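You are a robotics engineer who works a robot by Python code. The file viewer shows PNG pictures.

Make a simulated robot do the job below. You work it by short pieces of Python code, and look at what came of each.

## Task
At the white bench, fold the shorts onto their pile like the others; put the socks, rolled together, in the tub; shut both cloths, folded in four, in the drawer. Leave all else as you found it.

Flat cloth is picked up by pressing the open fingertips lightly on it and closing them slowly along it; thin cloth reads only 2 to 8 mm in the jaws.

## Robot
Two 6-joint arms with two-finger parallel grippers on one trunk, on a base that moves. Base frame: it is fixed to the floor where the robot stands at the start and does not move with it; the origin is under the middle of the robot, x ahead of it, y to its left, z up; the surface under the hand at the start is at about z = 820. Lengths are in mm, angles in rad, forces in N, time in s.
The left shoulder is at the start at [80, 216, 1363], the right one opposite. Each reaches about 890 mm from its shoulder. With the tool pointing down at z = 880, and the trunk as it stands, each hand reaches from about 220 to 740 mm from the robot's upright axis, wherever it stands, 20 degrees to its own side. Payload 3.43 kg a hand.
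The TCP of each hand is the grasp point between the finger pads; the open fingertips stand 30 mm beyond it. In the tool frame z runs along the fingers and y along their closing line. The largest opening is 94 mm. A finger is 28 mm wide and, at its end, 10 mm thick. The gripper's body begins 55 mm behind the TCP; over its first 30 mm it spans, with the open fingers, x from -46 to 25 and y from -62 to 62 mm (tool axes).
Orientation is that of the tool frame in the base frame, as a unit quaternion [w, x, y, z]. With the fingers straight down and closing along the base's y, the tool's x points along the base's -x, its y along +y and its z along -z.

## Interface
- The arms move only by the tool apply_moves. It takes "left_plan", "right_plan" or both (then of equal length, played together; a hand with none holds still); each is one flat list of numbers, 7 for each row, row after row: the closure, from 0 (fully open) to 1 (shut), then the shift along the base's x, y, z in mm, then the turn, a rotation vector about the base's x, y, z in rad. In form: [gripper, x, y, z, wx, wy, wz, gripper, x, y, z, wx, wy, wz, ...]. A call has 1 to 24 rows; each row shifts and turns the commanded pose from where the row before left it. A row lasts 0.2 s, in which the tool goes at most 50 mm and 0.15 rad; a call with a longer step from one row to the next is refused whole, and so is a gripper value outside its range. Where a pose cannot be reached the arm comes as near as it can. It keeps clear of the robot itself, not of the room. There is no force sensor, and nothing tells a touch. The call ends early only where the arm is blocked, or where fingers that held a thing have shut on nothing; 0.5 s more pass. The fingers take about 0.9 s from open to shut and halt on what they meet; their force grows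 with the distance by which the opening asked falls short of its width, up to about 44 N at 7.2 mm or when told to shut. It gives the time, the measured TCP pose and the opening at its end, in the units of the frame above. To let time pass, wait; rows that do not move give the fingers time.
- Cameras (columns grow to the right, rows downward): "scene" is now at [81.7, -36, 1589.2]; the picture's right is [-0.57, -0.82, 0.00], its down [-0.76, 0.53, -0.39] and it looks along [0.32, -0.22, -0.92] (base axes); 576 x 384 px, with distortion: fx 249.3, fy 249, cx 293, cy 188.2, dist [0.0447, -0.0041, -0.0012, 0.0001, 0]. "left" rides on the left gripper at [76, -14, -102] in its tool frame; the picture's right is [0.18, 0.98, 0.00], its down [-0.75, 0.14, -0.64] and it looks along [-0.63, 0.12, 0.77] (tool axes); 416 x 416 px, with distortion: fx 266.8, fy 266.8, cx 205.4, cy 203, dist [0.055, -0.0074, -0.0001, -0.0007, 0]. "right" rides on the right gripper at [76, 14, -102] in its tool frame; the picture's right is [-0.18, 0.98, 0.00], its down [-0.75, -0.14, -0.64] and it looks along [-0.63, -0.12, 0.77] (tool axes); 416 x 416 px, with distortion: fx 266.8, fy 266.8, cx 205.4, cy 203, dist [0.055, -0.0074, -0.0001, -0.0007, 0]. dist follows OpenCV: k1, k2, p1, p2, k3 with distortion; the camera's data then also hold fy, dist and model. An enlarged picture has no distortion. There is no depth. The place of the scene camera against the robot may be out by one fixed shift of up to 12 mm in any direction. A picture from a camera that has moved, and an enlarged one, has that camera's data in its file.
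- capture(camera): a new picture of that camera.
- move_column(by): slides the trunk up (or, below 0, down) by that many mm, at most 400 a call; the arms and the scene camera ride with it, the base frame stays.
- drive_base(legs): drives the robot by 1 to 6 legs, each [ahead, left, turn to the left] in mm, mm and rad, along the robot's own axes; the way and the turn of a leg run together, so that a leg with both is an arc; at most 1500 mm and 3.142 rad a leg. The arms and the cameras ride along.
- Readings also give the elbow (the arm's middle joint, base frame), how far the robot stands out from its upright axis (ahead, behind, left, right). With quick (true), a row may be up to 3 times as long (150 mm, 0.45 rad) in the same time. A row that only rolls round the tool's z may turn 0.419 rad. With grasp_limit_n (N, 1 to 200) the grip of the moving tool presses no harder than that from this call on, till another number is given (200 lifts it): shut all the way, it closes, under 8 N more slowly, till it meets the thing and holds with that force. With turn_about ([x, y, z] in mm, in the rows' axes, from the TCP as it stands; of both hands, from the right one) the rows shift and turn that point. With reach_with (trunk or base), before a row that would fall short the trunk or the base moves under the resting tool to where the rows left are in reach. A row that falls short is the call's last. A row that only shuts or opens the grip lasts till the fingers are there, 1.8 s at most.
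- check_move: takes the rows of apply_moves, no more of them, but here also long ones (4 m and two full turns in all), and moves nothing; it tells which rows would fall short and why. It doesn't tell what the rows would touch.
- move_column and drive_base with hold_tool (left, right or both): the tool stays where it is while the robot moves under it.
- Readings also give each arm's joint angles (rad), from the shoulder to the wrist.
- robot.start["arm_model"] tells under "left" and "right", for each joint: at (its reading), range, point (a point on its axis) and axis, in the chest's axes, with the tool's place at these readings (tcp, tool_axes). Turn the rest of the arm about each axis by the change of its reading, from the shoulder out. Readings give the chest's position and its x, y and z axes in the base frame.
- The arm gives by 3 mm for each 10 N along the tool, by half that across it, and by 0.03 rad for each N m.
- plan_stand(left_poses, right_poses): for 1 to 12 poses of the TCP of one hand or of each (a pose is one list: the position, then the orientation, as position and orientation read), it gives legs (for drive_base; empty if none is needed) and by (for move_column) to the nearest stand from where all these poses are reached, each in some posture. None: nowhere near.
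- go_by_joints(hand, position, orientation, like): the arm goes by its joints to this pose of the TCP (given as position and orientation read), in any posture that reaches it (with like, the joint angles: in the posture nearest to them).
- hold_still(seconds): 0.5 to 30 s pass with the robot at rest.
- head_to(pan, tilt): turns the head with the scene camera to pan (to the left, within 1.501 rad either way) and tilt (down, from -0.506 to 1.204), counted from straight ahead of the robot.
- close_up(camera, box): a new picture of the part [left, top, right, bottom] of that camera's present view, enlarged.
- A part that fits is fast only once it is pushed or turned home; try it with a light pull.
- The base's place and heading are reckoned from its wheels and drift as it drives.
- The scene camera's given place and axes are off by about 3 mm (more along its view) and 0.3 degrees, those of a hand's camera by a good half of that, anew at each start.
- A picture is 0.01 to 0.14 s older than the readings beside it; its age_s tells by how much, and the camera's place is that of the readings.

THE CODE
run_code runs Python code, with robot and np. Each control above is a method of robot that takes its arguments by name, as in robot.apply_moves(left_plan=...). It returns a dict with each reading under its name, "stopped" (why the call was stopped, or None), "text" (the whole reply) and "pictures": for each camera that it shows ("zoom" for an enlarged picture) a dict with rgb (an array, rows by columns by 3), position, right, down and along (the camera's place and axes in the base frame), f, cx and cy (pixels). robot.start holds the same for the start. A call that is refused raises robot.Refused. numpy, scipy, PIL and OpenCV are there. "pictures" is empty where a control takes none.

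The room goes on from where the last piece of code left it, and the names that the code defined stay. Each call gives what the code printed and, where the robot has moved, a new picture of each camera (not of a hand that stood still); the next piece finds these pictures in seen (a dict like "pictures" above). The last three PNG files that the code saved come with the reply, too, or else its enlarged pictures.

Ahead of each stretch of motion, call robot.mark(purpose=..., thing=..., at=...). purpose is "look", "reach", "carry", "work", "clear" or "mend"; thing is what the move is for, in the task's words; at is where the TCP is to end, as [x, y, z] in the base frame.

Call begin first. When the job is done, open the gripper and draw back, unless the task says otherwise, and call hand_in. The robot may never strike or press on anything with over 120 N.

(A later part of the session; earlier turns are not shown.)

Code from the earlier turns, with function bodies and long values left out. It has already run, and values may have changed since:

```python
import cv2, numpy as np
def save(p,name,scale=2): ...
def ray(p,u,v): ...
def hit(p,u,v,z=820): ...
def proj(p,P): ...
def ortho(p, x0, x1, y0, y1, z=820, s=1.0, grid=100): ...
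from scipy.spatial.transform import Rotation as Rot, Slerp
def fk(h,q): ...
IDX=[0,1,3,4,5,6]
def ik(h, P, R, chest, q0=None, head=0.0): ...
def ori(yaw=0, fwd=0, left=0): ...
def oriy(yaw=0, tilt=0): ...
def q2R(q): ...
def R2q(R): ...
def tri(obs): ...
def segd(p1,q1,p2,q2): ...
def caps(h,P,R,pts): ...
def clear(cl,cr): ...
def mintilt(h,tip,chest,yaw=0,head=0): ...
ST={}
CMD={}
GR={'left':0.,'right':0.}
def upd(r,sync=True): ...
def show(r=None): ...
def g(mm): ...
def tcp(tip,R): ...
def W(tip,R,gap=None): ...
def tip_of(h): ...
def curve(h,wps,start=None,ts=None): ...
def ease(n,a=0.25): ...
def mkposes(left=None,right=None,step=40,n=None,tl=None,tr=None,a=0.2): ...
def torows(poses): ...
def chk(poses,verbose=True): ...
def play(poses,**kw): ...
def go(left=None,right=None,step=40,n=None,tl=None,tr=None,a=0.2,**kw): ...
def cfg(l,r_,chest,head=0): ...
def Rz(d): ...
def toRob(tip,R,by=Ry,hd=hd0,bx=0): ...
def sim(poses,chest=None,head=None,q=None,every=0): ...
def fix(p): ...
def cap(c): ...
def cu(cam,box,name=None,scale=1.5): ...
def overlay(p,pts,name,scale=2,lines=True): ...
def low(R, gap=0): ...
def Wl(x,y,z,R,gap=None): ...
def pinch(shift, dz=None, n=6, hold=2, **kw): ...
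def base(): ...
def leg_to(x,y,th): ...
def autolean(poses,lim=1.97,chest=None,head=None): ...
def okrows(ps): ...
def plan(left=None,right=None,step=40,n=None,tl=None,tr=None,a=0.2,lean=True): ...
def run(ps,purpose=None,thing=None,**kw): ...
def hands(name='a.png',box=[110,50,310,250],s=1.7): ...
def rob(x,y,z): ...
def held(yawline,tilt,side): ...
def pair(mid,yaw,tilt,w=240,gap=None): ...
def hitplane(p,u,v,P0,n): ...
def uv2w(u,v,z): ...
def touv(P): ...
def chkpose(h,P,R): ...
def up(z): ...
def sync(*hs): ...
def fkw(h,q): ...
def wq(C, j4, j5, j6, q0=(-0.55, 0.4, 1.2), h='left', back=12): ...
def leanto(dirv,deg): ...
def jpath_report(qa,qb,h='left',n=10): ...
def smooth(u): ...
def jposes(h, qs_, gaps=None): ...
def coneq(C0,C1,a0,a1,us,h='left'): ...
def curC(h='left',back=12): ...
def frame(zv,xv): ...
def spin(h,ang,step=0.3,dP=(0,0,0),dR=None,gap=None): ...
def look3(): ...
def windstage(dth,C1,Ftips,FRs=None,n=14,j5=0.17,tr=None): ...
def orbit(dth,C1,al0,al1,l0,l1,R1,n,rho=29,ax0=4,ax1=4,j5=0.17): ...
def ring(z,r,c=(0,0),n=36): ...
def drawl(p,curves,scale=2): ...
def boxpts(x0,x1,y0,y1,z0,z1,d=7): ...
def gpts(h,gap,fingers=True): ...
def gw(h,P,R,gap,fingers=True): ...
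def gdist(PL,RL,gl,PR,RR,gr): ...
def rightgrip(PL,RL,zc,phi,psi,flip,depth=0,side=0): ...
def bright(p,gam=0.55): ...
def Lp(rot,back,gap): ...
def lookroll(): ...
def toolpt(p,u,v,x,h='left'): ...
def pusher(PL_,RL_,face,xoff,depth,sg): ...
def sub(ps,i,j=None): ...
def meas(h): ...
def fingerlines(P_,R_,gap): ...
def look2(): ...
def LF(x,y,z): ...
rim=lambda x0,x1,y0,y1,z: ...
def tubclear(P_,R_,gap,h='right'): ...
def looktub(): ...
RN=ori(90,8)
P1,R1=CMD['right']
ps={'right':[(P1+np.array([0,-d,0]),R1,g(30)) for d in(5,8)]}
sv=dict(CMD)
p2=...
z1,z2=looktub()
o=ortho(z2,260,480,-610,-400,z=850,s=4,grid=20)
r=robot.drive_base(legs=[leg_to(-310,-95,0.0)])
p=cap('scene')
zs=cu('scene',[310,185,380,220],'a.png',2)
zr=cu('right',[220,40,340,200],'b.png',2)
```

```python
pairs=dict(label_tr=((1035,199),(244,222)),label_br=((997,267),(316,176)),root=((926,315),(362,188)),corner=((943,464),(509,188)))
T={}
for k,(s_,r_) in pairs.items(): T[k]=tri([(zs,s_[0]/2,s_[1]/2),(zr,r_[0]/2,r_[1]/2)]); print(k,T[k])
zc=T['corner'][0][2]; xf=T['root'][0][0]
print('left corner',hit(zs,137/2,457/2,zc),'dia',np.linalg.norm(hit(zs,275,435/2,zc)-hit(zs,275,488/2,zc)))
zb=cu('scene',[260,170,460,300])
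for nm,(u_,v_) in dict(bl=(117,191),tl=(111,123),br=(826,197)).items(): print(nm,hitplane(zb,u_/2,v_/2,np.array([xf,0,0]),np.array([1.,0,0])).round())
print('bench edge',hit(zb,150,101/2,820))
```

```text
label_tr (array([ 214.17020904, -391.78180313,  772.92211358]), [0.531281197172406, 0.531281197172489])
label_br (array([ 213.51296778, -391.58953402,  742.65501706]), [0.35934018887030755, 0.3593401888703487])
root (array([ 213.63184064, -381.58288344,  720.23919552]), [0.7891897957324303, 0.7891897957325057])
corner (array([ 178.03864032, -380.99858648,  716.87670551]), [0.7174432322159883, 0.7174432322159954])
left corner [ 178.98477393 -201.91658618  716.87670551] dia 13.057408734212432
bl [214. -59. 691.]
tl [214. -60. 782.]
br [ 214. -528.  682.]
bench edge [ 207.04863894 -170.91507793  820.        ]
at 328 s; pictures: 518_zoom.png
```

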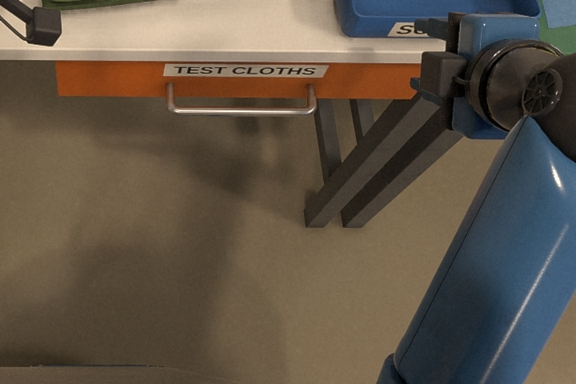

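```python
chest=ST['chest position']; hd=base()[2]; print(chest)
RH=ori(90,38); bar=np.array([178.5,chest[1]-216,718.])
PH=bar-RH[:,2]*17
pre=PH-RH[:,2]*35
ps=plan(right=[(np.array([118,-365,880]),RH,38),(pre,RH,34)],step=42)
def benchclear(P_,R_,gap,h='right',front=213.7):
    q=gw(h,P_,R_,gap); d1=np.hypot(np.maximum(0,207-q[:,0]),np.maximum(0,np.maximum(q[:,2]-820,788-q[:,2]))); d2=np.hypot(np.maximum(0,front-q[:,0]),np.maximum(0,q[:,2]-788)); return round(d1.min()),round(d2.min())
print([benchclear(p_[0],p_[1],36) for p_ in ps['right']],benchclear(PH,RH,34))
sim(ps,every=3)
for d in(0,120,240,260):
    q,e,pts=ik('right',PH-[d,0,0],RH,chest,[0,0,0,1.8,0,-1,-1.57],hd); print(d,round(e,1),q[IDX].round(2),pts[3].round())
try: run(ps,'reach','drawer handle')
except RuntimeError as e: print(e)
Pr,Rr=meas('right'); z=cu('right',[60,0,360,300]); save(drawl(bright(z,0.7),[[[178.5,y,718] for y in(-381,-202)],[[213.7,y,686] for y in(-500,-100)]]+fingerlines(PH,RH,34),2),'a.png',1)
```

```text
[-306.7, -101.5, 1320.9]
[(145, 174), (122, 150), (92, 122), (64, 93), (42, 63), (33, 40), (33, 30), (32, 27)] (24, 6)
0 [0.0, 0.0] 277 [-0.24 -0.    2.2  -2.82  1.03 -2.51] [ 0.41 -0.21  2.46  0.25 -1.62 -1.88]
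3 [0.0, 0.0] 242 [-0.24 -0.    2.2  -2.82  1.03 -2.51] [ 0.19 -0.35  2.24  0.13 -1.24 -1.77]
6 [0.0, 0.0] 229 [-0.24 -0.    2.2  -2.82  1.03 -2.51] [ 0.02 -0.31  1.89  0.01 -0.92 -1.59]
7 [0.0, 0.0] 229 [-0.24 -0.    2.2  -2.82  1.03 -2.51] [ 0.   -0.29  1.85  0.   -0.89 -1.57]
rows 8 worst ik err 0 min clearance 229 lowest elbow 959
0 0.0 [ 0.   -0.22  1.7   0.   -0.81 -1.57] [-271. -317.  960.]
120 0.0 [ 0.   -0.54  1.92  0.   -0.71 -1.58] [-382. -317.  992.]
240 0.0 [ 0.02 -0.85  2.01  0.02 -0.5  -1.6 ] [-474. -313. 1054.]
260 0.0 [ 0.05 -0.9   2.01  0.08 -0.45 -1.68] [-487. -303. 1066.]
rows 8 worst ik err 0 min clearance 229 lowest elbow 959
check: 8 rows; every row is in reach
t 330.2 stopped None base [-311.3, -99.4, -0.0] chest z 1320.9
  left [ 241.5  -55.8 1044.2] tip [ 265.7  -70.  1033.7] err [-2.5  1.2  1.2] rot err 0.005 gap 12.6 q [-0.24 -0.    0.    2.2  -2.82  1.03 -2.51]
  right [ 145.2 -316.7  760.3] tip [ 163.8 -316.8  736.8] err [-1.3  0.8  1.3] rot err 0.007 gap 33.2 q [ 0.   -0.29  0.    1.85 -0.   -0.88 -1.57]
at 330 s; pictures: scene, right, a.png
```

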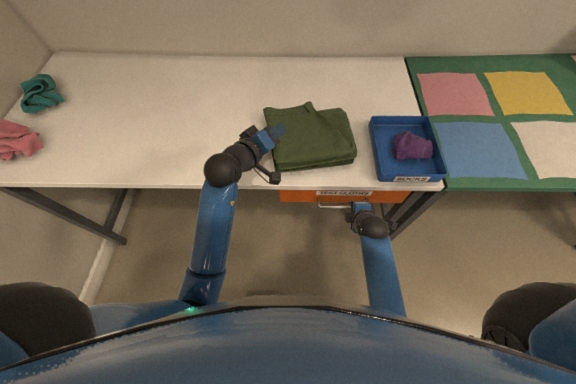

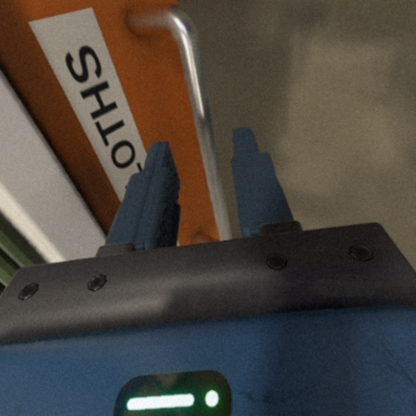

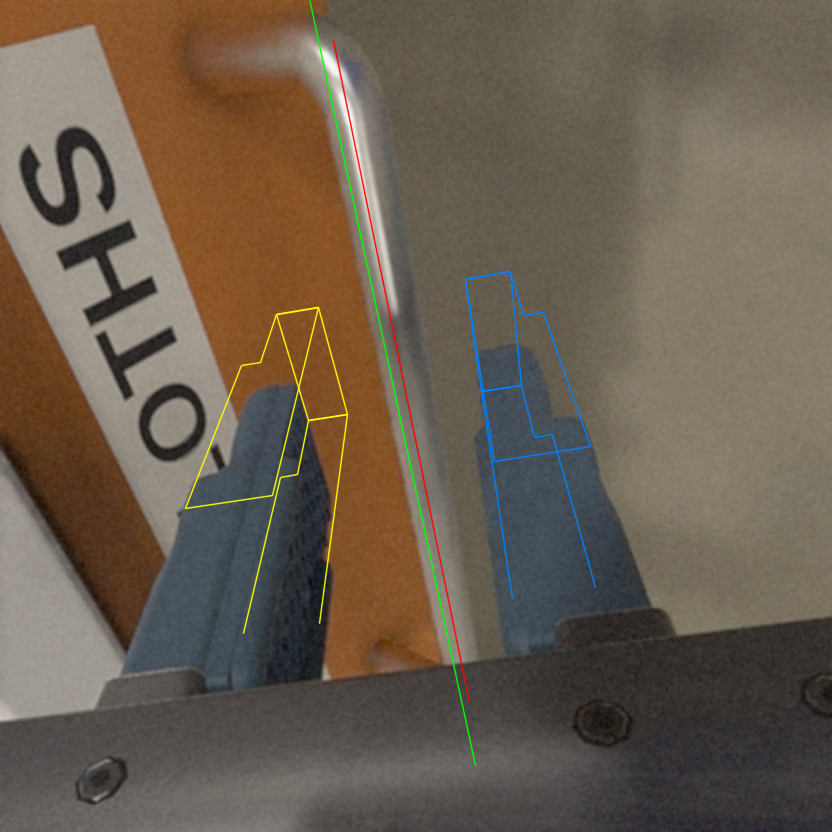

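```python
ps=plan(right=[(PH+RH[:,2]*1,RH,28)],step=14,lean=False)
ps['right']+=[(ps['right'][-1][0],RH,g(x)) for x in(14,0,0,0)]
robot.mark(purpose='reach',thing='drawer handle',at=[round(float(x)) for x in PH])
play(ps,grasp_limit_n=22); show()
P0=CMD['right'][0]
robot.mark(purpose='work',thing='open the drawer',at=[round(float(x)) for x in P0-[240,0,0]])
ps={'right':[(P0-[d,0,0],RH,1.0) for d in(3,9,18)]}
try: play(ps)
except RuntimeError as e: print(e)
show(); cu('scene',[260,170,460,300],'a.png',2)
```

```text
t 332.9 stopped None base [-311.2, -99.4, -0.0] chest z 1320.9
  left [ 241.5  -55.6 1044.1] tip [ 265.7  -69.8 1033.6] err [-2.5  1.4  1.1] rot err 0.005 gap 12.6 q [-0.24 -0.    0.    2.2  -2.82  1.03 -2.51]
  right [ 167.5 -317.   732.2] tip [ 185.9 -317.1  708.5] err [-1.1  0.5  1.6] rot err 0.004 gap 12.0 q [ 0.   -0.22  0.    1.7   0.   -0.82 -1.57]
t 333.9 stopped None base [-311.2, -99.4, -0.0] chest z 1320.9
  left [ 241.7  -55.6 1044.1] tip [ 265.9  -69.8 1033.6] err [-2.3  1.4  1.1] rot err 0.005 gap 12.6 q [-0.24 -0.    0.    2.2  -2.82  1.03 -2.51]
  right [ 151.5 -316.8  732.1] tip [ 170.  -316.9  708.5] err [0.9 0.7 1.5] rot err 0.005 gap 11.8 q [ 0.   -0.26  0.    1.74  0.   -0.81 -1.57]
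at 334 s; pictures: scene, right, a.png
```

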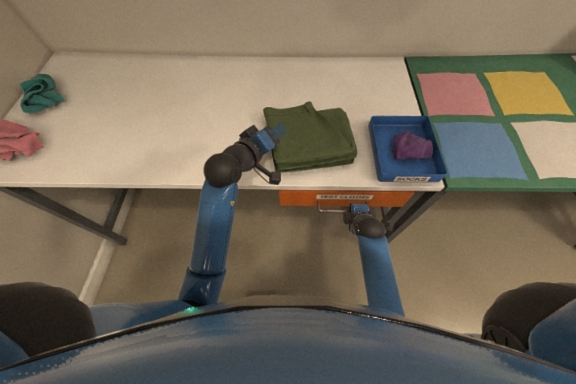

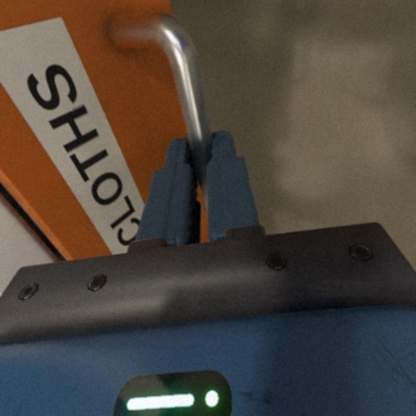

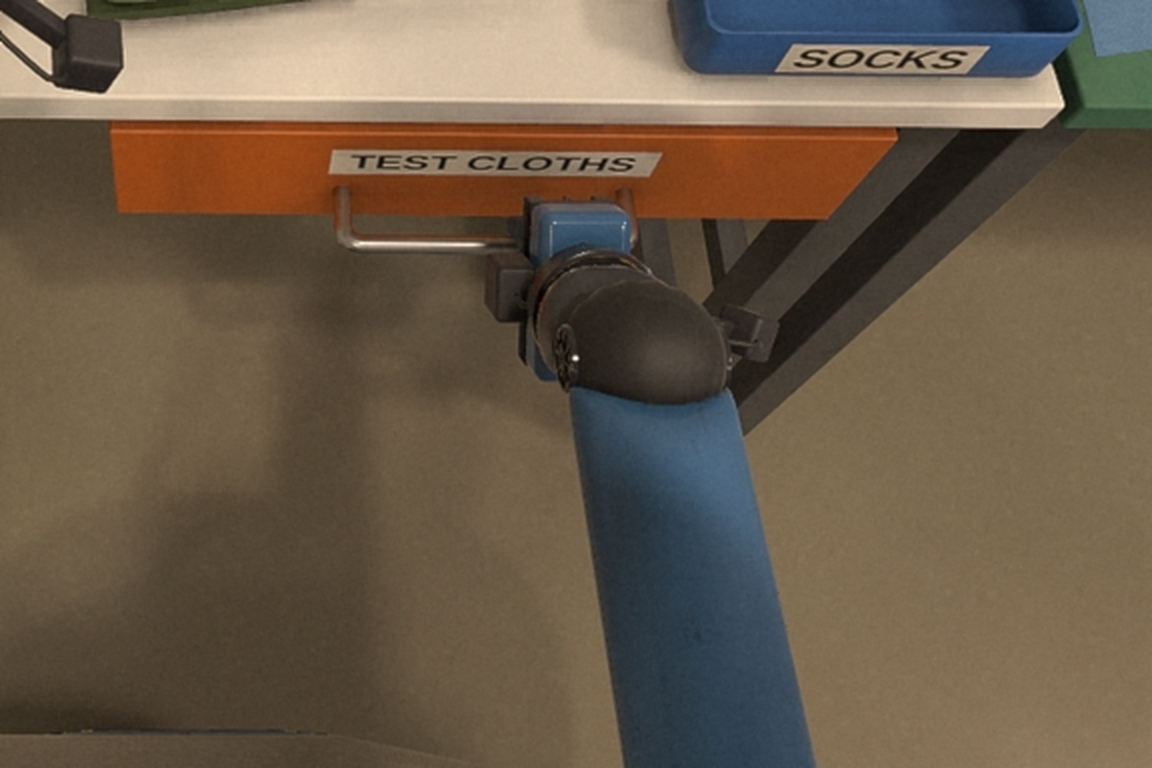

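```python
ps={'right':[(P0-[d,0,0],RH,1.0) for d in(32,54,82,110,138,163,185,203,218,230,240)]}
try: run(ps)
except RuntimeError as e: print(e)
z=cu('scene',[240,160,460,310],'a.png',2)
```

```text
rows 11 worst ik err 0 min clearance 245 lowest elbow 959
check: 11 rows; every row is in reach
t 336.4 stopped None base [-311.2, -99.3, -0.0] chest z 1320.9
  left [ 241.7  -54.4 1044. ] tip [ 265.9  -68.7 1033.5] err [-2.3  2.6  1. ] rot err 0.004 gap 12.6 q [-0.24 -0.    0.    2.2  -2.82  1.03 -2.51]
  right [ -70.8 -314.2  732.2] tip [ -52.1 -314.   708.7] err [0.6 3.3 1.6] rot err 0.012 gap 11.8 q [ 0.03 -0.84  0.    2.01  0.06 -0.49 -1.64]
at 336 s; pictures: scene, right, a.png
```

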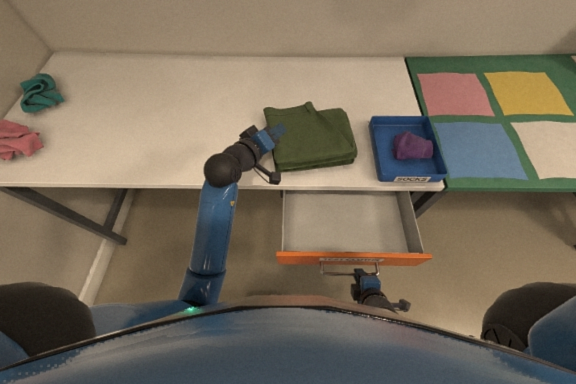

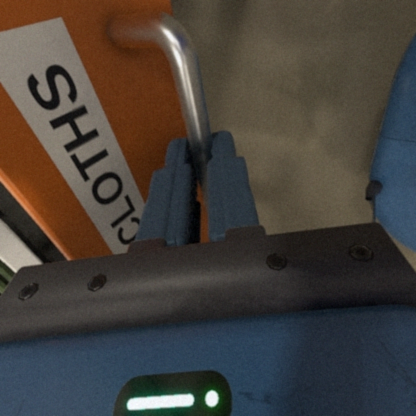

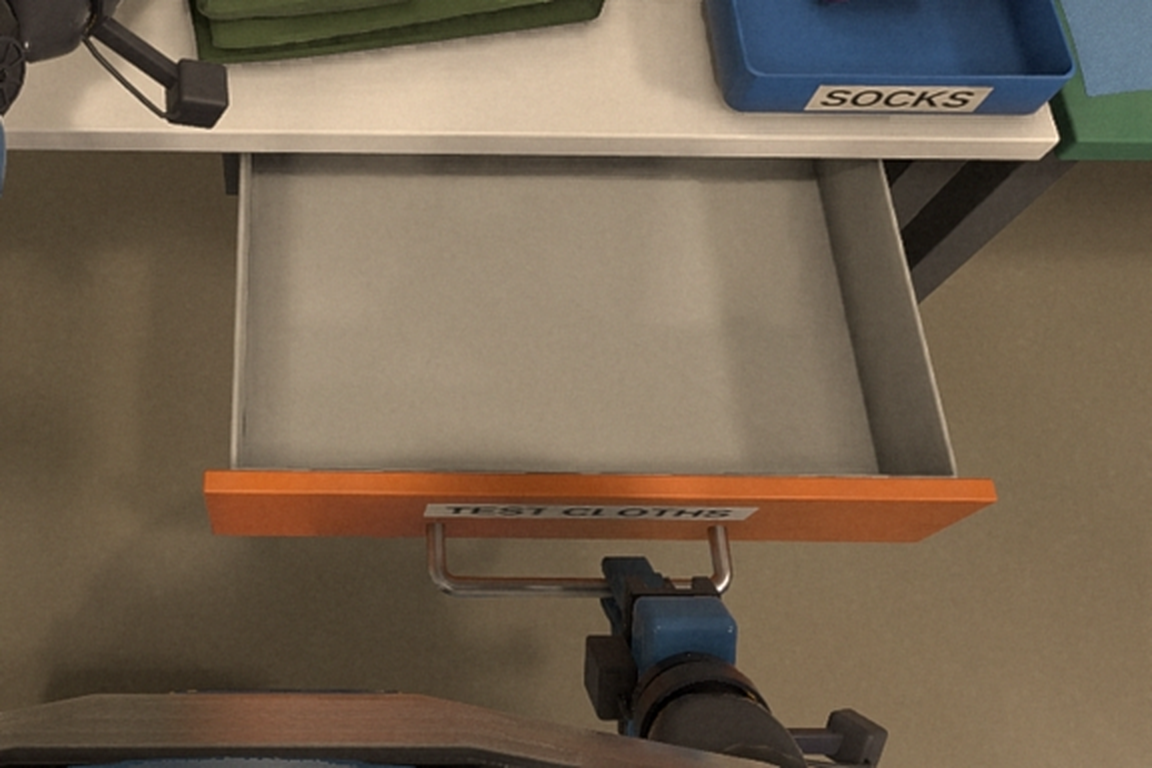

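```python
Pc,Rc=CMD['right']; bar0=Pc+Rc[:,2]*16.5
out=[]
for i,d in enumerate((6,14,23,32,41,50)):
    R_=ori(90,38-18*d/50); out.append((bar0-[d,0,0]-R_[:,2]*16.5,R_,1.0))
ps={'right':out}
try: run(ps)
except RuntimeError as e: print(e)
z=cu('scene',[240,160,460,310],'a.png',2)
```

```text
rows 6 worst ik err 0 min clearance 308 lowest elbow 959
check: 6 rows; every row is in reach
t 337.9 stopped None base [-311.2, -99.4, -0.0] chest z 1321.0
  left [ 241.8  -54.6 1043.9] tip [ 266.   -68.9 1033.4] err [-2.2  2.4  0.9] rot err 0.003 gap 12.6 q [-0.24 -0.    0.    2.2  -2.82  1.03 -2.51]
  right [-116.2 -314.1  736.5] tip [-105.4 -313.9  708.5] err [0.6 3.4 3.4] rot err 0.02 gap 11.8 q [ 0.02 -0.87  0.    2.13  0.02 -0.9  -1.6 ]
at 338 s; pictures: scene, right, a.png
```

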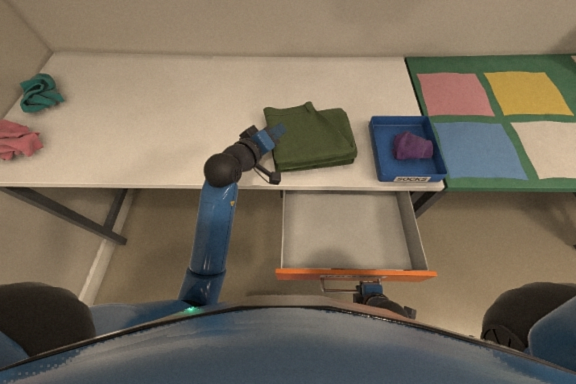

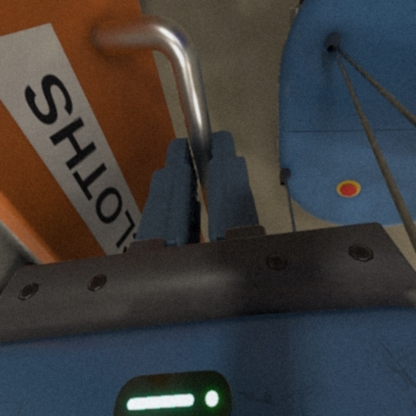

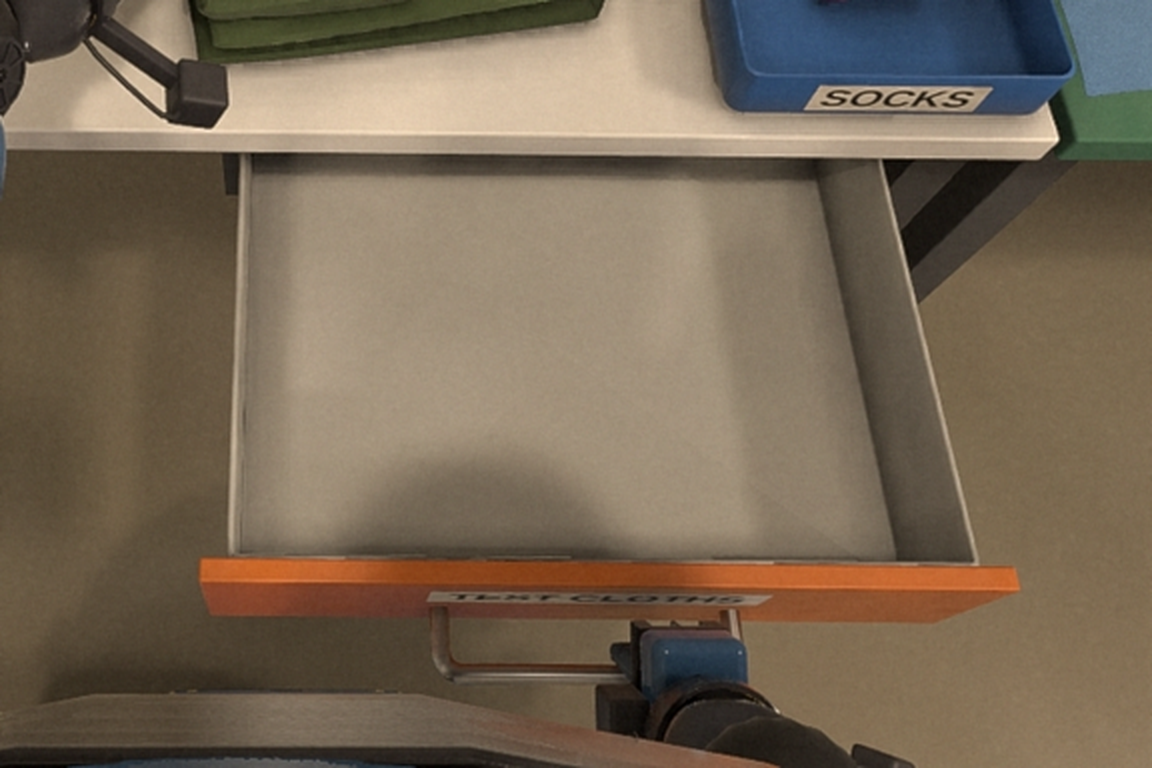

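```python
xf=213.7-289
ft=hitplane(z,201/2,559/2,np.array([xf+18,0,0]),np.array([1.,0,0])); print('front top back-left',ft.round())
for zt in(775,783):
    a1=hit(z,973/2,560/2,zt); a2=hit(z,882/2,160/2,zt); l1=hit(z,236/2,550/2,zt)
    b1=hitplane(z,895/2,556/2,a1+[0,2,0],np.array([0,1.,0])); b2=hitplane(z,820/2,178/2,a2+[0,2,0],np.array([0,1.,0]))
    print(zt,a1.round(),a2.round(),l1.round(),b1.round(),b2.round())
zc=cu('scene',[0,55,110,175],'a.png',2)
p=cap('scene')
o=ortho(p,150,950,-1300,1100,z=820,s=0.5,grid=100); save(o,'b.png',1)
```

```text
front top back-left [-57. -56. 787.]
775 [ -55. -508.  775.] [ 213. -516.  775.] [-50. -76. 775.] [ -33. -506.  681.] [ 249. -514.  682.]
783 [ -57. -504.  783.] [ 209. -511.  783.] [-51. -76. 783.] [ -35. -502.  690.] [ 244. -509.  691.]
at 338 s; pictures: a.png, b.png
```

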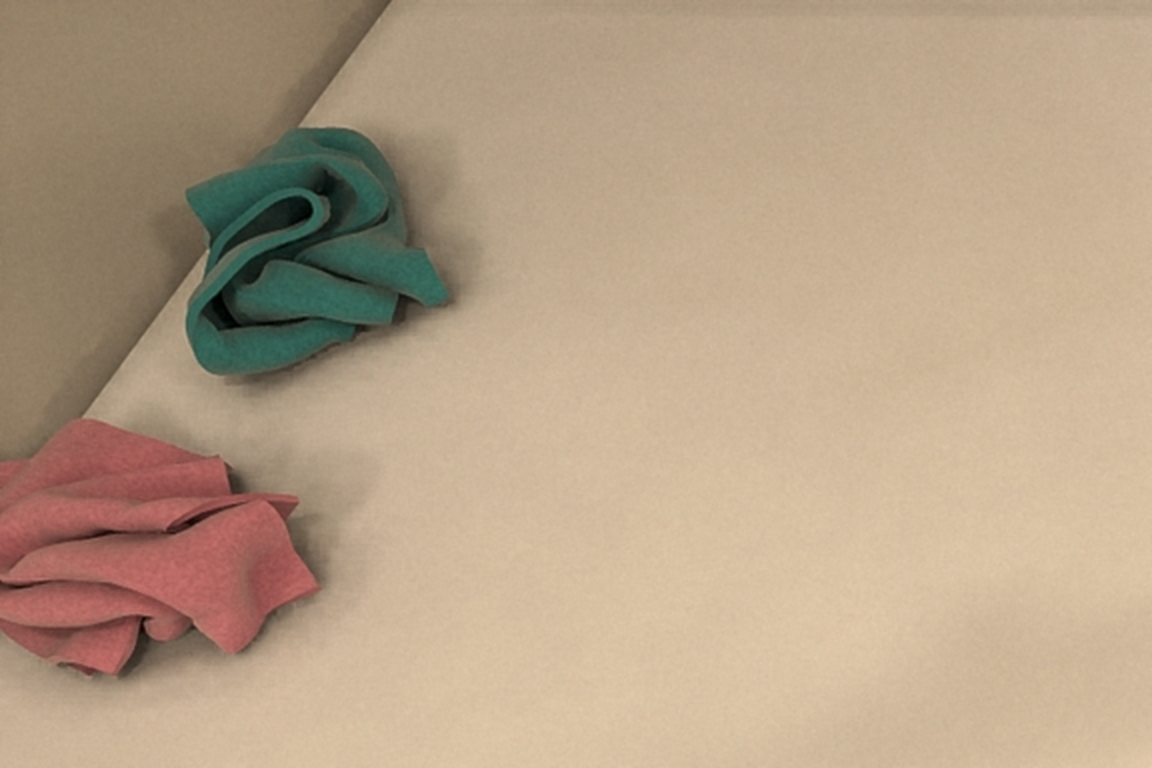

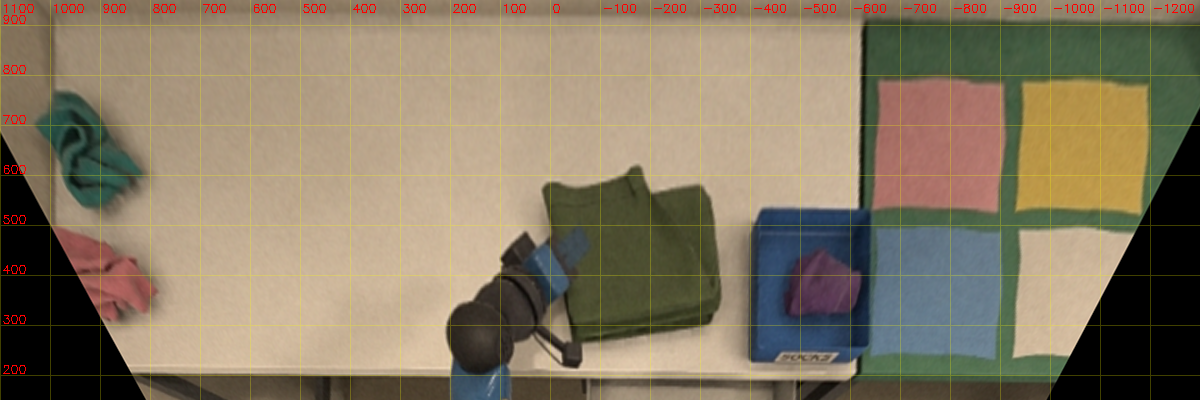

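```python
sync(); Pc,Rc=CMD['right']
robot.mark(purpose='clear',thing='drawer handle',at=[110,-310,990])
ps={'right':[(Pc,Rc,g(x)) for x in(20,30)]}
sg=dict(GR); GR['right']=g(30)
p2=plan(right=[(Pc-Rc[:,2]*30,Rc,32),(np.array([-95,-316,860]),ori(70,20),45),(np.array([30,-316,940]),ori(35,22),55),(np.array([150,-310,990]),ori(0,28),60)],step=42)
GR.update(sg); ps['right']+=p2['right']
def drawerclear(P_,R_,gap,h='right'):
    q=gw(h,P_,R_,gap); return round(np.hypot(np.maximum(0,np.maximum(-75-q[:,0],q[:,0]+57)),np.maximum(0,q[:,2]-787)).min())
print([drawerclear(p_[0],p_[1],94*(1-p_[2])) for p_ in ps['right']])
sim(ps,every=3); c=chk(ps)
```

```text
[12, 7, 10, 17, 11, 23, 47, 59, 73, 91, 114, 141, 169, 198, 228, 238, 244, 246]
0 [0.0, 0.0] 310 [-0.24 -0.    2.2  -2.82  1.03 -2.5 ] [ 0.04 -0.87  2.13  0.03 -0.9  -1.62]
3 [0.0, 0.0] 310 [-0.24 -0.    2.2  -2.82  1.03 -2.5 ] [ 0.06 -0.92  2.22  0.04 -0.93 -1.65]
6 [0.0, 0.0] 278 [-0.24 -0.    2.2  -2.82  1.03 -2.5 ] [ 0.03 -0.88  2.54  0.01 -1.32 -1.25]
7 [0.0, 7.3] 267 [-0.24 -0.    2.2  -2.82  1.03 -2.5 ] [ 0.03 -0.79  2.57  0.01 -1.41 -1.12]
8 [0.0, 14.3] 254 [-0.24 -0.    2.2  -2.82  1.03 -2.5 ] [ 0.03 -0.67  2.57  0.01 -1.54 -0.98]
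9 [0.0, 13.7] 231 [-0.24 -0.    2.2  -2.82  1.03 -2.5 ] [ 0.02 -0.54  2.57  0.01 -1.67 -0.84]
10 [0.0, 7.8] 205 [-0.24 -0.    2.2  -2.82  1.03 -2.5 ] [ 0.01 -0.42  2.57  0.01 -1.78 -0.71]
12 [0.0, 0.0] 168 [-0.24 -0.    2.2  -2.82  1.03 -2.5 ] [ 0.01 -0.24  2.54  0.01 -1.89 -0.45]
15 [0.0, 0.0] 145 [-0.24 -0.    2.2  -2.82  1.03 -2.5 ] [-0.01 -0.02  2.42  0.   -1.93 -0.07]
17 [0.0, 0.0] 145 [-0.24 -0.    2.2  -2.82  1.03 -2.5 ] [-0.01  0.02  2.39 -0.01 -1.92  0.01]
rows 18 worst ik err 14.3 min clearance 145 lowest elbow 957
check: 18 rows; right hand would fall short: row 8, 9, 10 (row 8: joint 3 at its end (1 is at the shoulder); short by 14.0 mm and 0.052 rad; another posture of the arm reaches the last pose; with reach_with the robot looks for a place from which the rows are in reach)
at 338 s; pictures: scene
```

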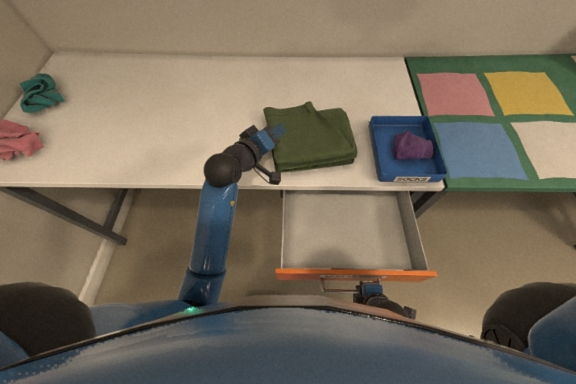

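```python
ps={'right':[(Pc,Rc,g(x)) for x in(20,28)]}
sg=dict(GR); GR['right']=g(28)
p2=plan(right=[(Pc-Rc[:,2]*34,Rc,28),(np.array([-112,-316,835]),ori(78,16),30),(np.array([-30,-316,872]),ori(55,14),45),(np.array([70,-316,925]),ori(28,20),55),(np.array([165,-310,975]),ori(0,26),60)],step=42)
GR.update(sg); ps['right']+=p2['right']
print([drawerclear(p_[0],p_[1],94*(1-p_[2])) for p_ in ps['right']])
try: run(ps,grasp_limit_n=200)
except RuntimeError as e: print(e)
```

```text
[12, 8, 11, 19, 18, 20, 34, 37, 42, 55, 79, 107, 137, 168, 199, 219, 231, 239, 242]
rows 19 worst ik err 0 min clearance 146 lowest elbow 957
check: 19 rows; every row is in reach
t 343.0 stopped None base [-311.3, -99.4, -0.0] chest z 1320.9
  left [ 241.7  -55.8 1044.1] tip [ 265.9  -70.  1033.6] err [-0.1 -1.2  0.2] rot err 0.003 gap 12.6 q [-0.24 -0.    0.    2.2  -2.82  1.03 -2.51]
  right [ 163.8 -312.6  972.7] tip [ 176.6 -312.1  945.6] err [-1.2 -2.6 -2.3] rot err 0.02 gap 59.4 q [-0.    0.05  0.    2.3   0.02 -1.91  0.  ]
at 343 s; pictures: scene, right
```

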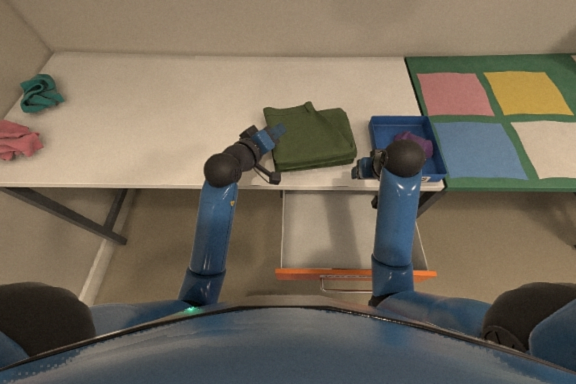

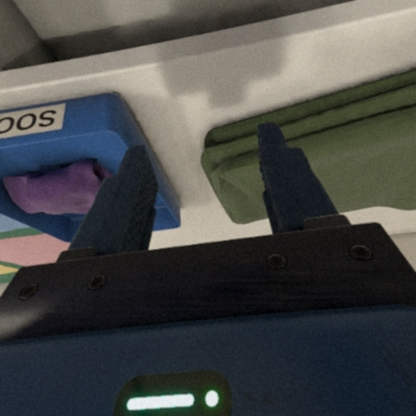

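```python
robot.mark(purpose='reach',thing='the crumpled cloths',at=[400,800,900])
b=base()
legs=[[10.,340.,0.],[280.,200.,0.]]
r=robot.drive_base(legs=legs); upd(r); show(r); print(r['stands out'])
p=cap('scene'); save(p,'a.png',2)
o=ortho(p,150,950,0,1100,z=820,s=1,grid=100); save(o,'b.png',1)
```

```text
t 347.7 stopped None base [-20.9, 444.2, -0.006] chest z 1320.9
  left [ 533.7  484.  1043.4] tip [ 557.8  469.6 1032.8] err [0. 0. 0.] rot err 0.0 gap 12.6 q [-0.24 -0.    0.    2.2  -2.82  1.03 -2.51]
  right [454.4 227.1 972.1] tip [467.2 227.5 945. ] err [0. 0. 0.] rot err 0.0 gap 59.4 q [ 0.    0.05  0.    2.31  0.02 -1.91 -0.  ]
[590.0, 410.0, 370.0, 350.0]
at 348 s; pictures: scene, right, left, a.png, b.png
```

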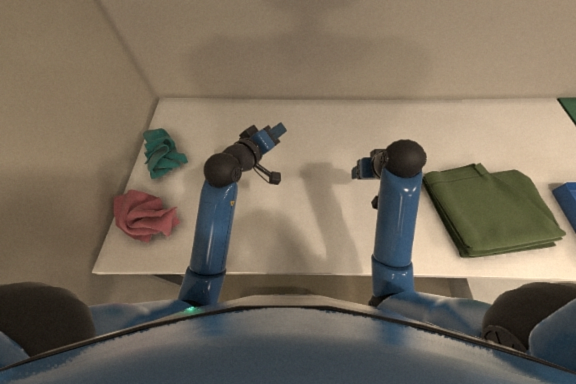

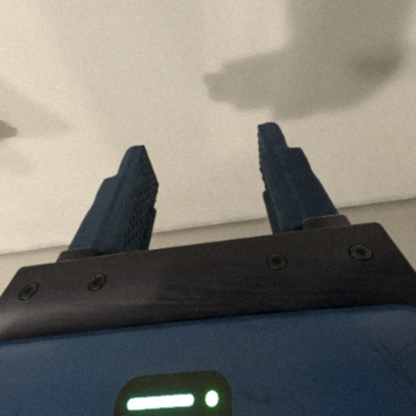

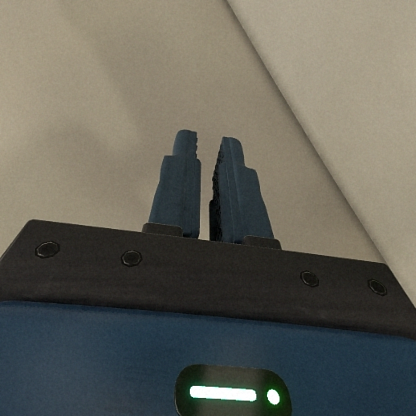

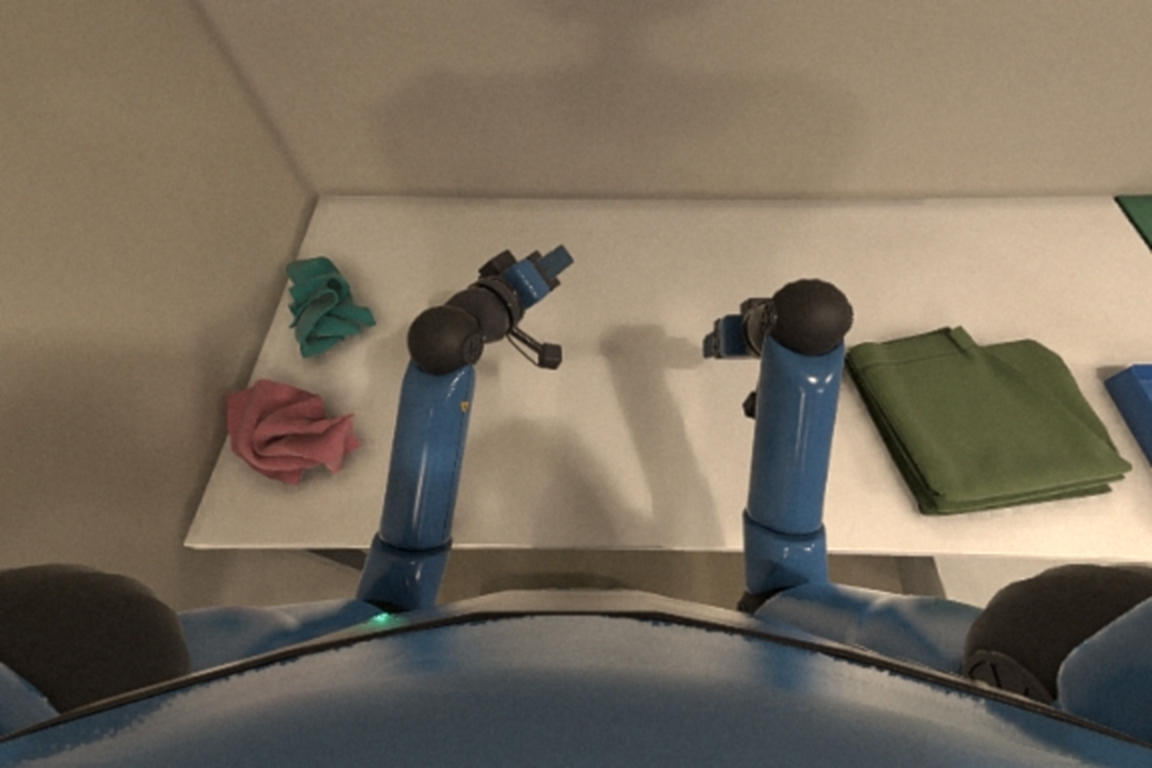

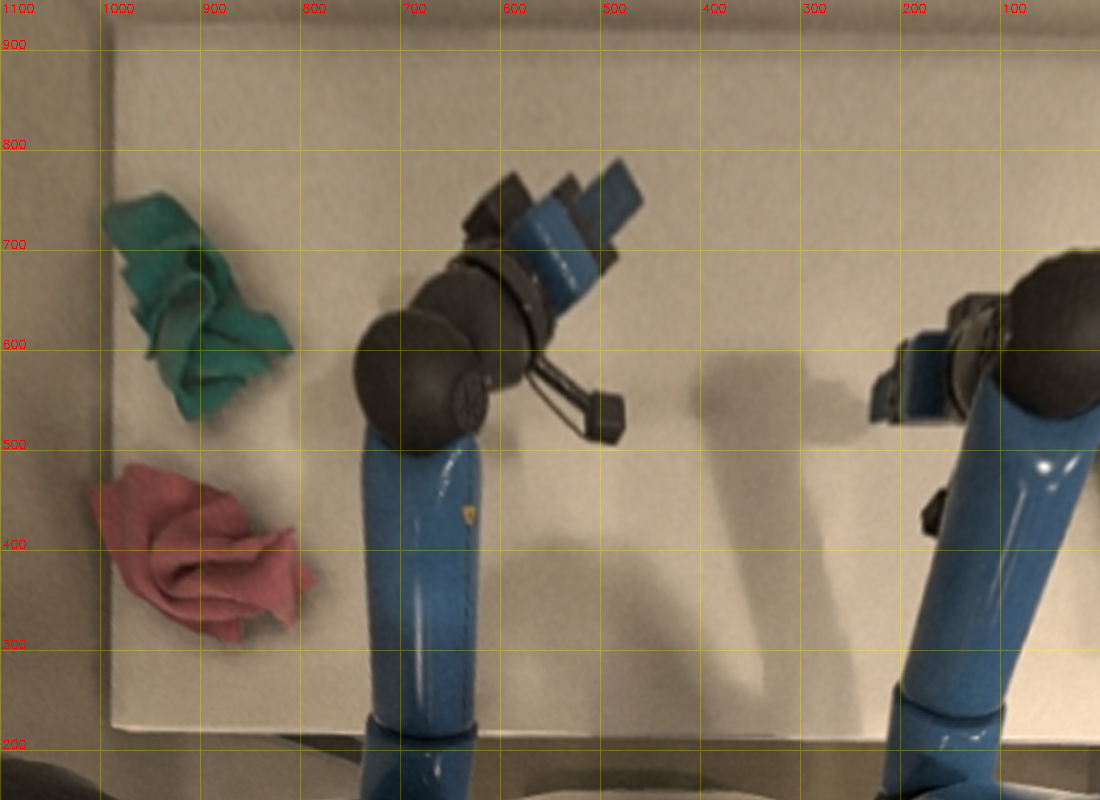

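```python
zP0=cu('scene',[100,180,195,250]); save(bright(zP0,0.75),'a.png',2.2)
zT0=cu('scene',[122,122,206,184]); save(bright(zT0,0.6),'b.png',2.2)
zfar=zc
```

```text
at 348 s; pictures: a.png, b.png
```

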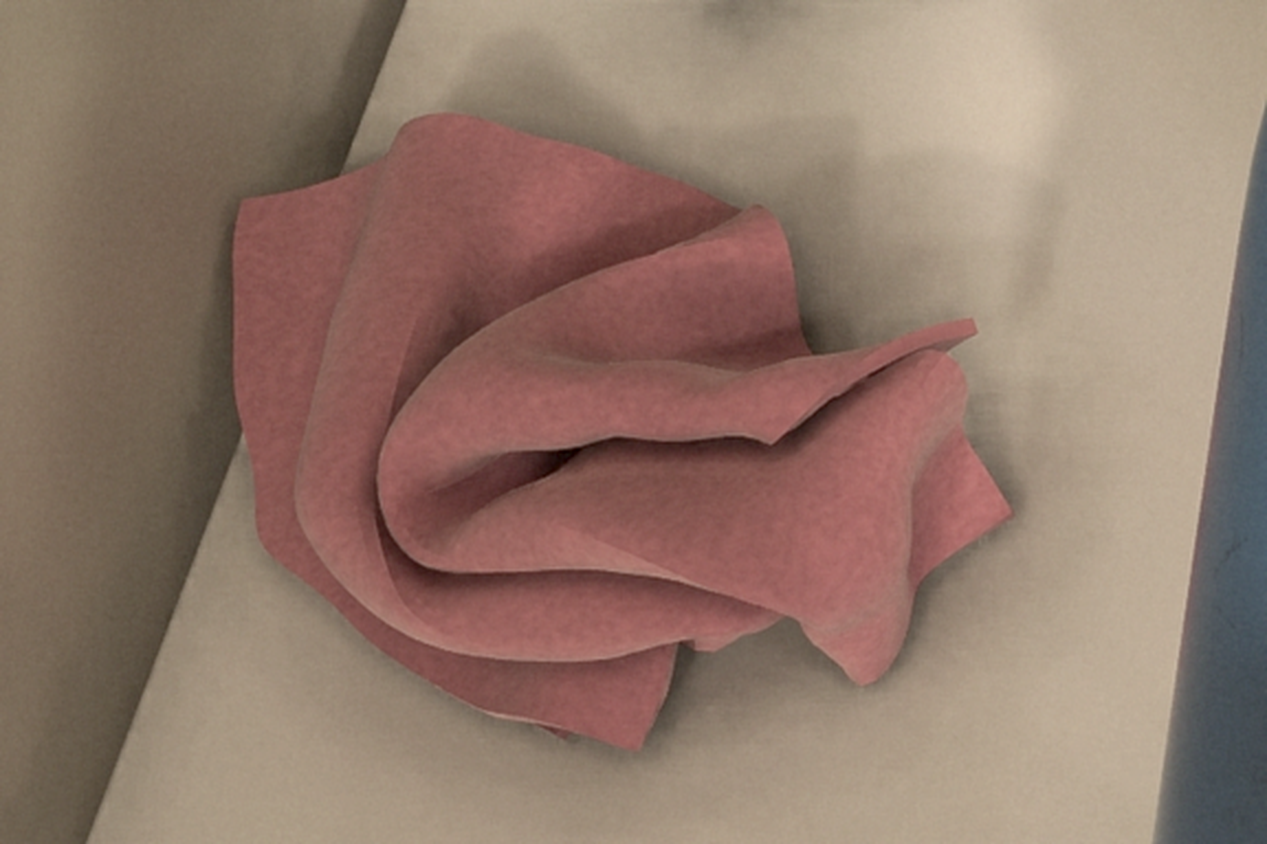

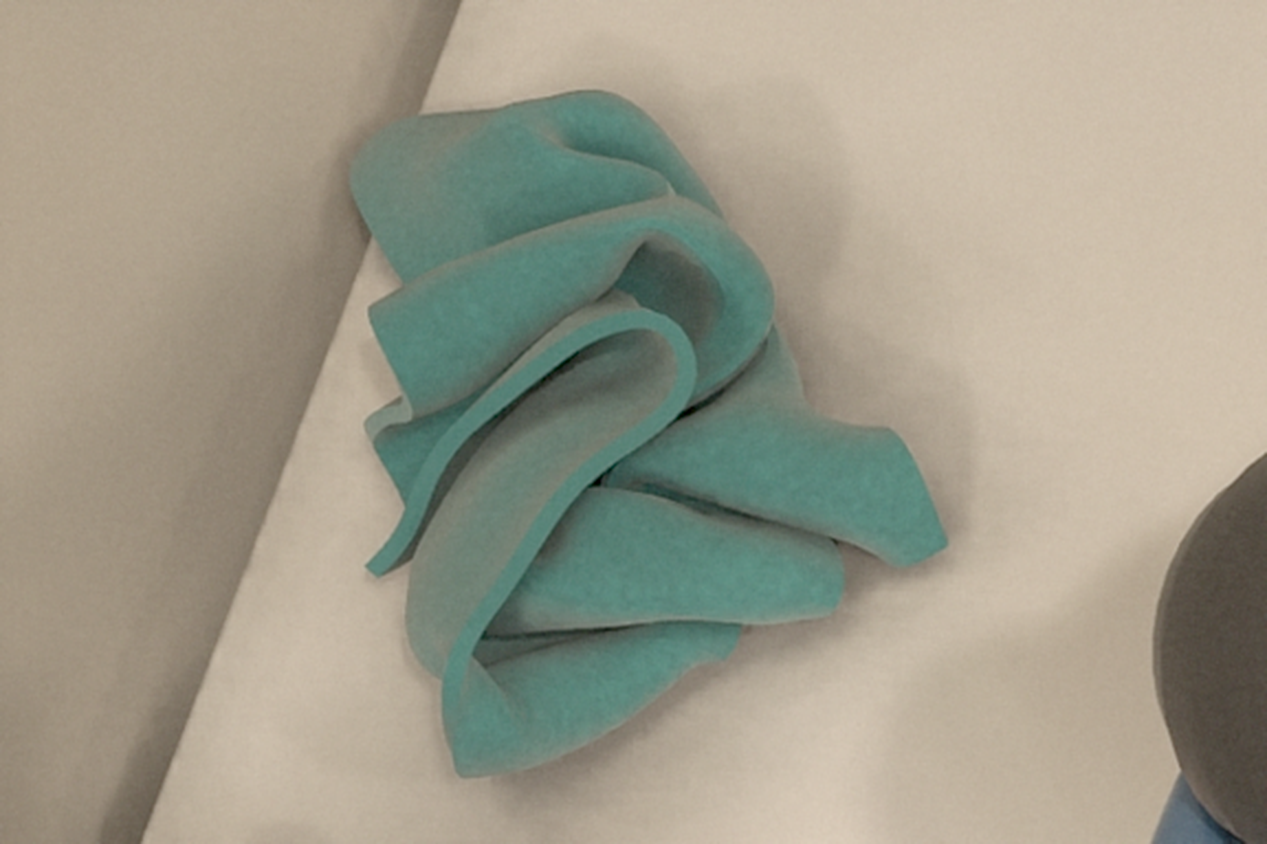

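```python
chest=ST['chest position']; hd=base()[2]; print(chest)
s=2.2
for nm,(u_,v_) in dict(A=(240,200),B=(975,325),Bb=(770,442),C=(1012,515),D=(640,748)).items(): print(nm,[hit(zP0,u_/s,v_/s,z_).round() for z_ in(822,850)])
print('B',tri([(zP0,975/s,326/s),(zfar,298/2,499/2)]),'C',tri([(zP0,1012/s,515/s),(zfar,319/2,588/2)]),'Bb',tri([(zP0,770/s,442/s),(zfar,168/2,531/2)]))
Rg=ori(80,14,12); Pg=np.array([365,790,945.])
q,e,pts=ik('left',Pg,Rg,chest,[0.4,0,0,2.2,0,-1.7,-1.8],hd); print(e,q.round(2),pts[3].round())
q0=np.array(ST['left_joint angles'])
for u_ in np.linspace(0,1,9):
    P_,R_,_=fkw('left',q0+(q-q0)*u_); w=gw('left',P_,R_,60); print(P_.round(),w.min(0).round(),w.max(0).round())
```

```text
[-17.4, 441.9, 1320.9]
A [array([ 458., 1009.,  822.]), array([444., 987., 850.])]
B [array([420., 802., 822.]), array([407., 788., 850.])]
Bb [array([387., 848., 822.]), array([375., 832., 850.])]
C [array([367., 780., 822.]), array([355., 767., 850.])]
D [array([306., 859., 822.]), array([297., 842., 850.])]
B (array([406.6846203 , 788.17900495, 849.33732718]), [0.46780764905146405, 0.4678076490512106]) C (array([366.69549718, 781.16440889, 820.7114456 ]), [0.4966270791870077, 0.4966270791869466]) Bb (array([365.92723477, 820.580664  , 869.83131949]), [0.5766824842981053, 0.5766824842980718])
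5.492913469122147e-10 [ 0.35 -0.09  0.    2.38 -0.12 -1.99  0.98] [ 69. 659. 957.]
[ 534.  483. 1044.] [341. 434. 996.] [ 569.  634. 1171.]
[ 542.  498. 1138.] [ 343.  457. 1066.] [ 578.  644. 1195.]
[ 535.  565. 1218.] [ 339.  517. 1069.] [ 570.  684. 1266.]
[ 519.  668. 1255.] [ 333.  594. 1086.] [ 552.  728. 1291.]
[ 497.  774. 1234.] [ 317.  621. 1082.] [ 536.  820. 1286.]
[ 474.  850. 1165.] [ 301.  660. 1068.] [ 519.  888. 1222.]
[ 447.  875. 1074.] [288. 685. 998.] [ 496.  924. 1188.]
[412. 849. 992.] [277. 682. 959.] [ 463.  897. 1168.]
[365. 790. 945.] [269. 657. 905.] [ 415.  833. 1158.]
at 348 s; pictures: none, as the robot has not moved
```

```python
Rg=ori(85,16,14); Pg=np.array([385,770,935.])
q,e,pts=ik('left',Pg,Rg,chest,q,hd); print(e,q.round(2))
def R2q(R_):
    x,y,z_,w=Rot.from_matrix(R_).as_quat(); return [float(w),float(x),float(y),float(z_)]
robot.mark(purpose='reach',thing='pink cloth, a corner',at=[400,790,870])
r=robot.go_by_joints(hand='left',position=[float(x) for x in Pg],orientation=R2q(Rg),like=[float(x) for x in q]); upd(r); show(r)
zl=cu('left',[0,0,416,300]); save(bright(zl,0.75),'a.png',2.4)
```

```text
3.1330170867217924e-10 [ 0.24 -0.1   0.    2.34 -0.18 -1.91  1.16]
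t 354.4 stopped None base [-21.3, 443.8, -0.006] chest z 1320.9
  left [384.8 770.1 935.3] tip [392.9 777.4 907.4] err [0. 0. 0.] rot err 0.0 gap 12.6 q [ 0.24 -0.09  0.    2.34 -0.18 -1.91  1.16]
  right [452.8 226.4 972.7] tip [465.7 226.8 945.6] err [0. 0. 0.] rot err 0.0 gap 59.4 q [ 0.    0.04  0.    2.31  0.02 -1.91 -0.  ]
at 354 s; pictures: scene, left, a.png
```

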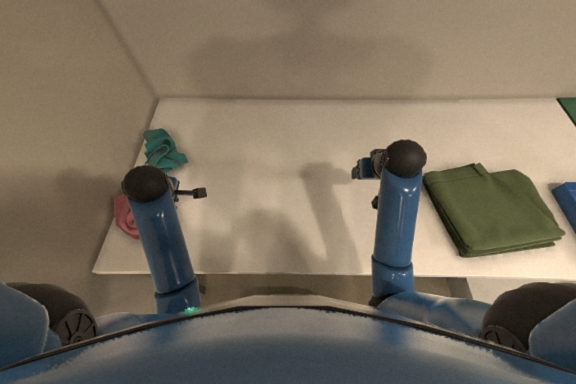

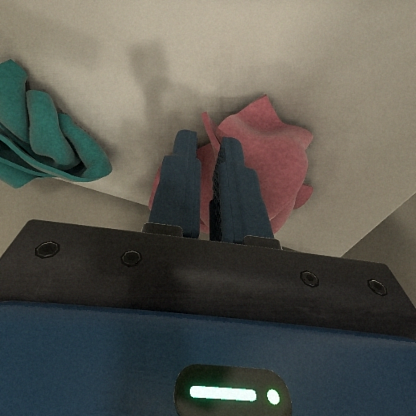

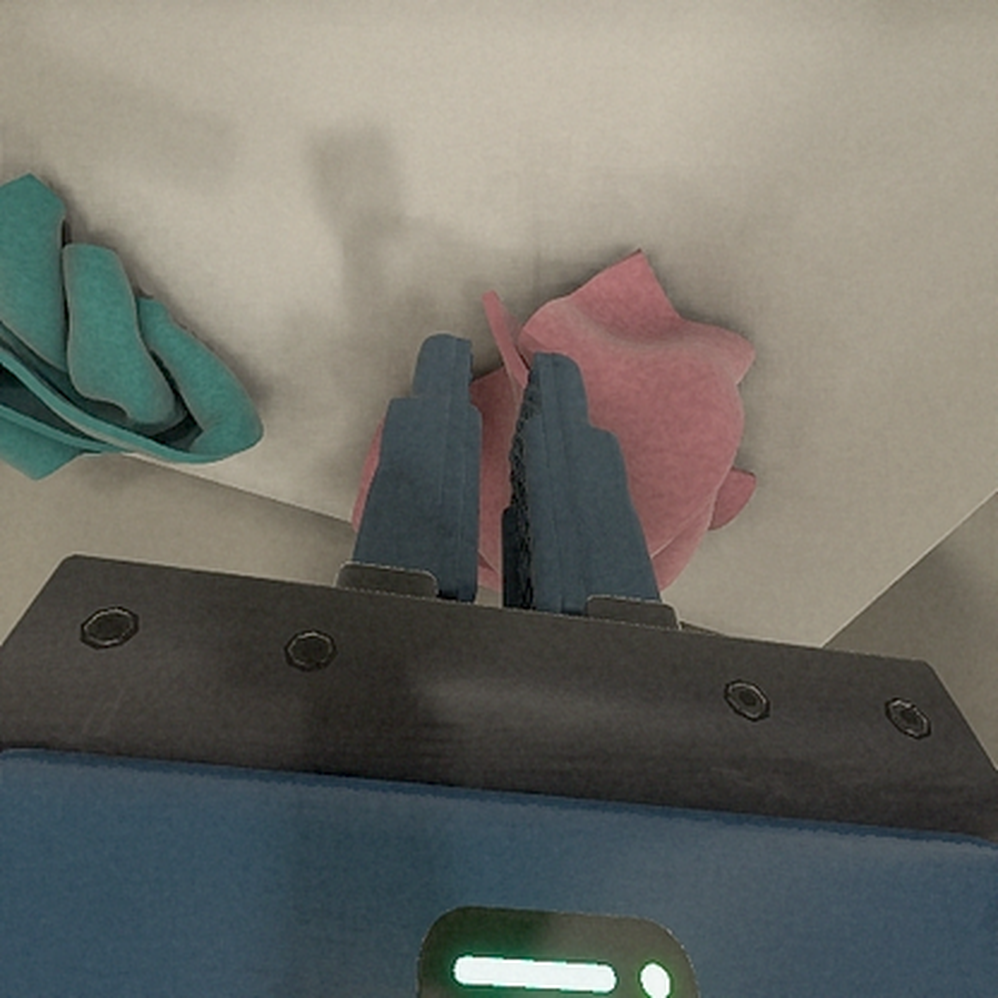

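```python
zl2=cu('left',[180,85,280,185]); save(bright(zl2,0.75),'a.png',2.4)
print(zl2['position'])
```

```text
[ 366.   670.4 1014.4]
at 354 s; pictures: a.png
```

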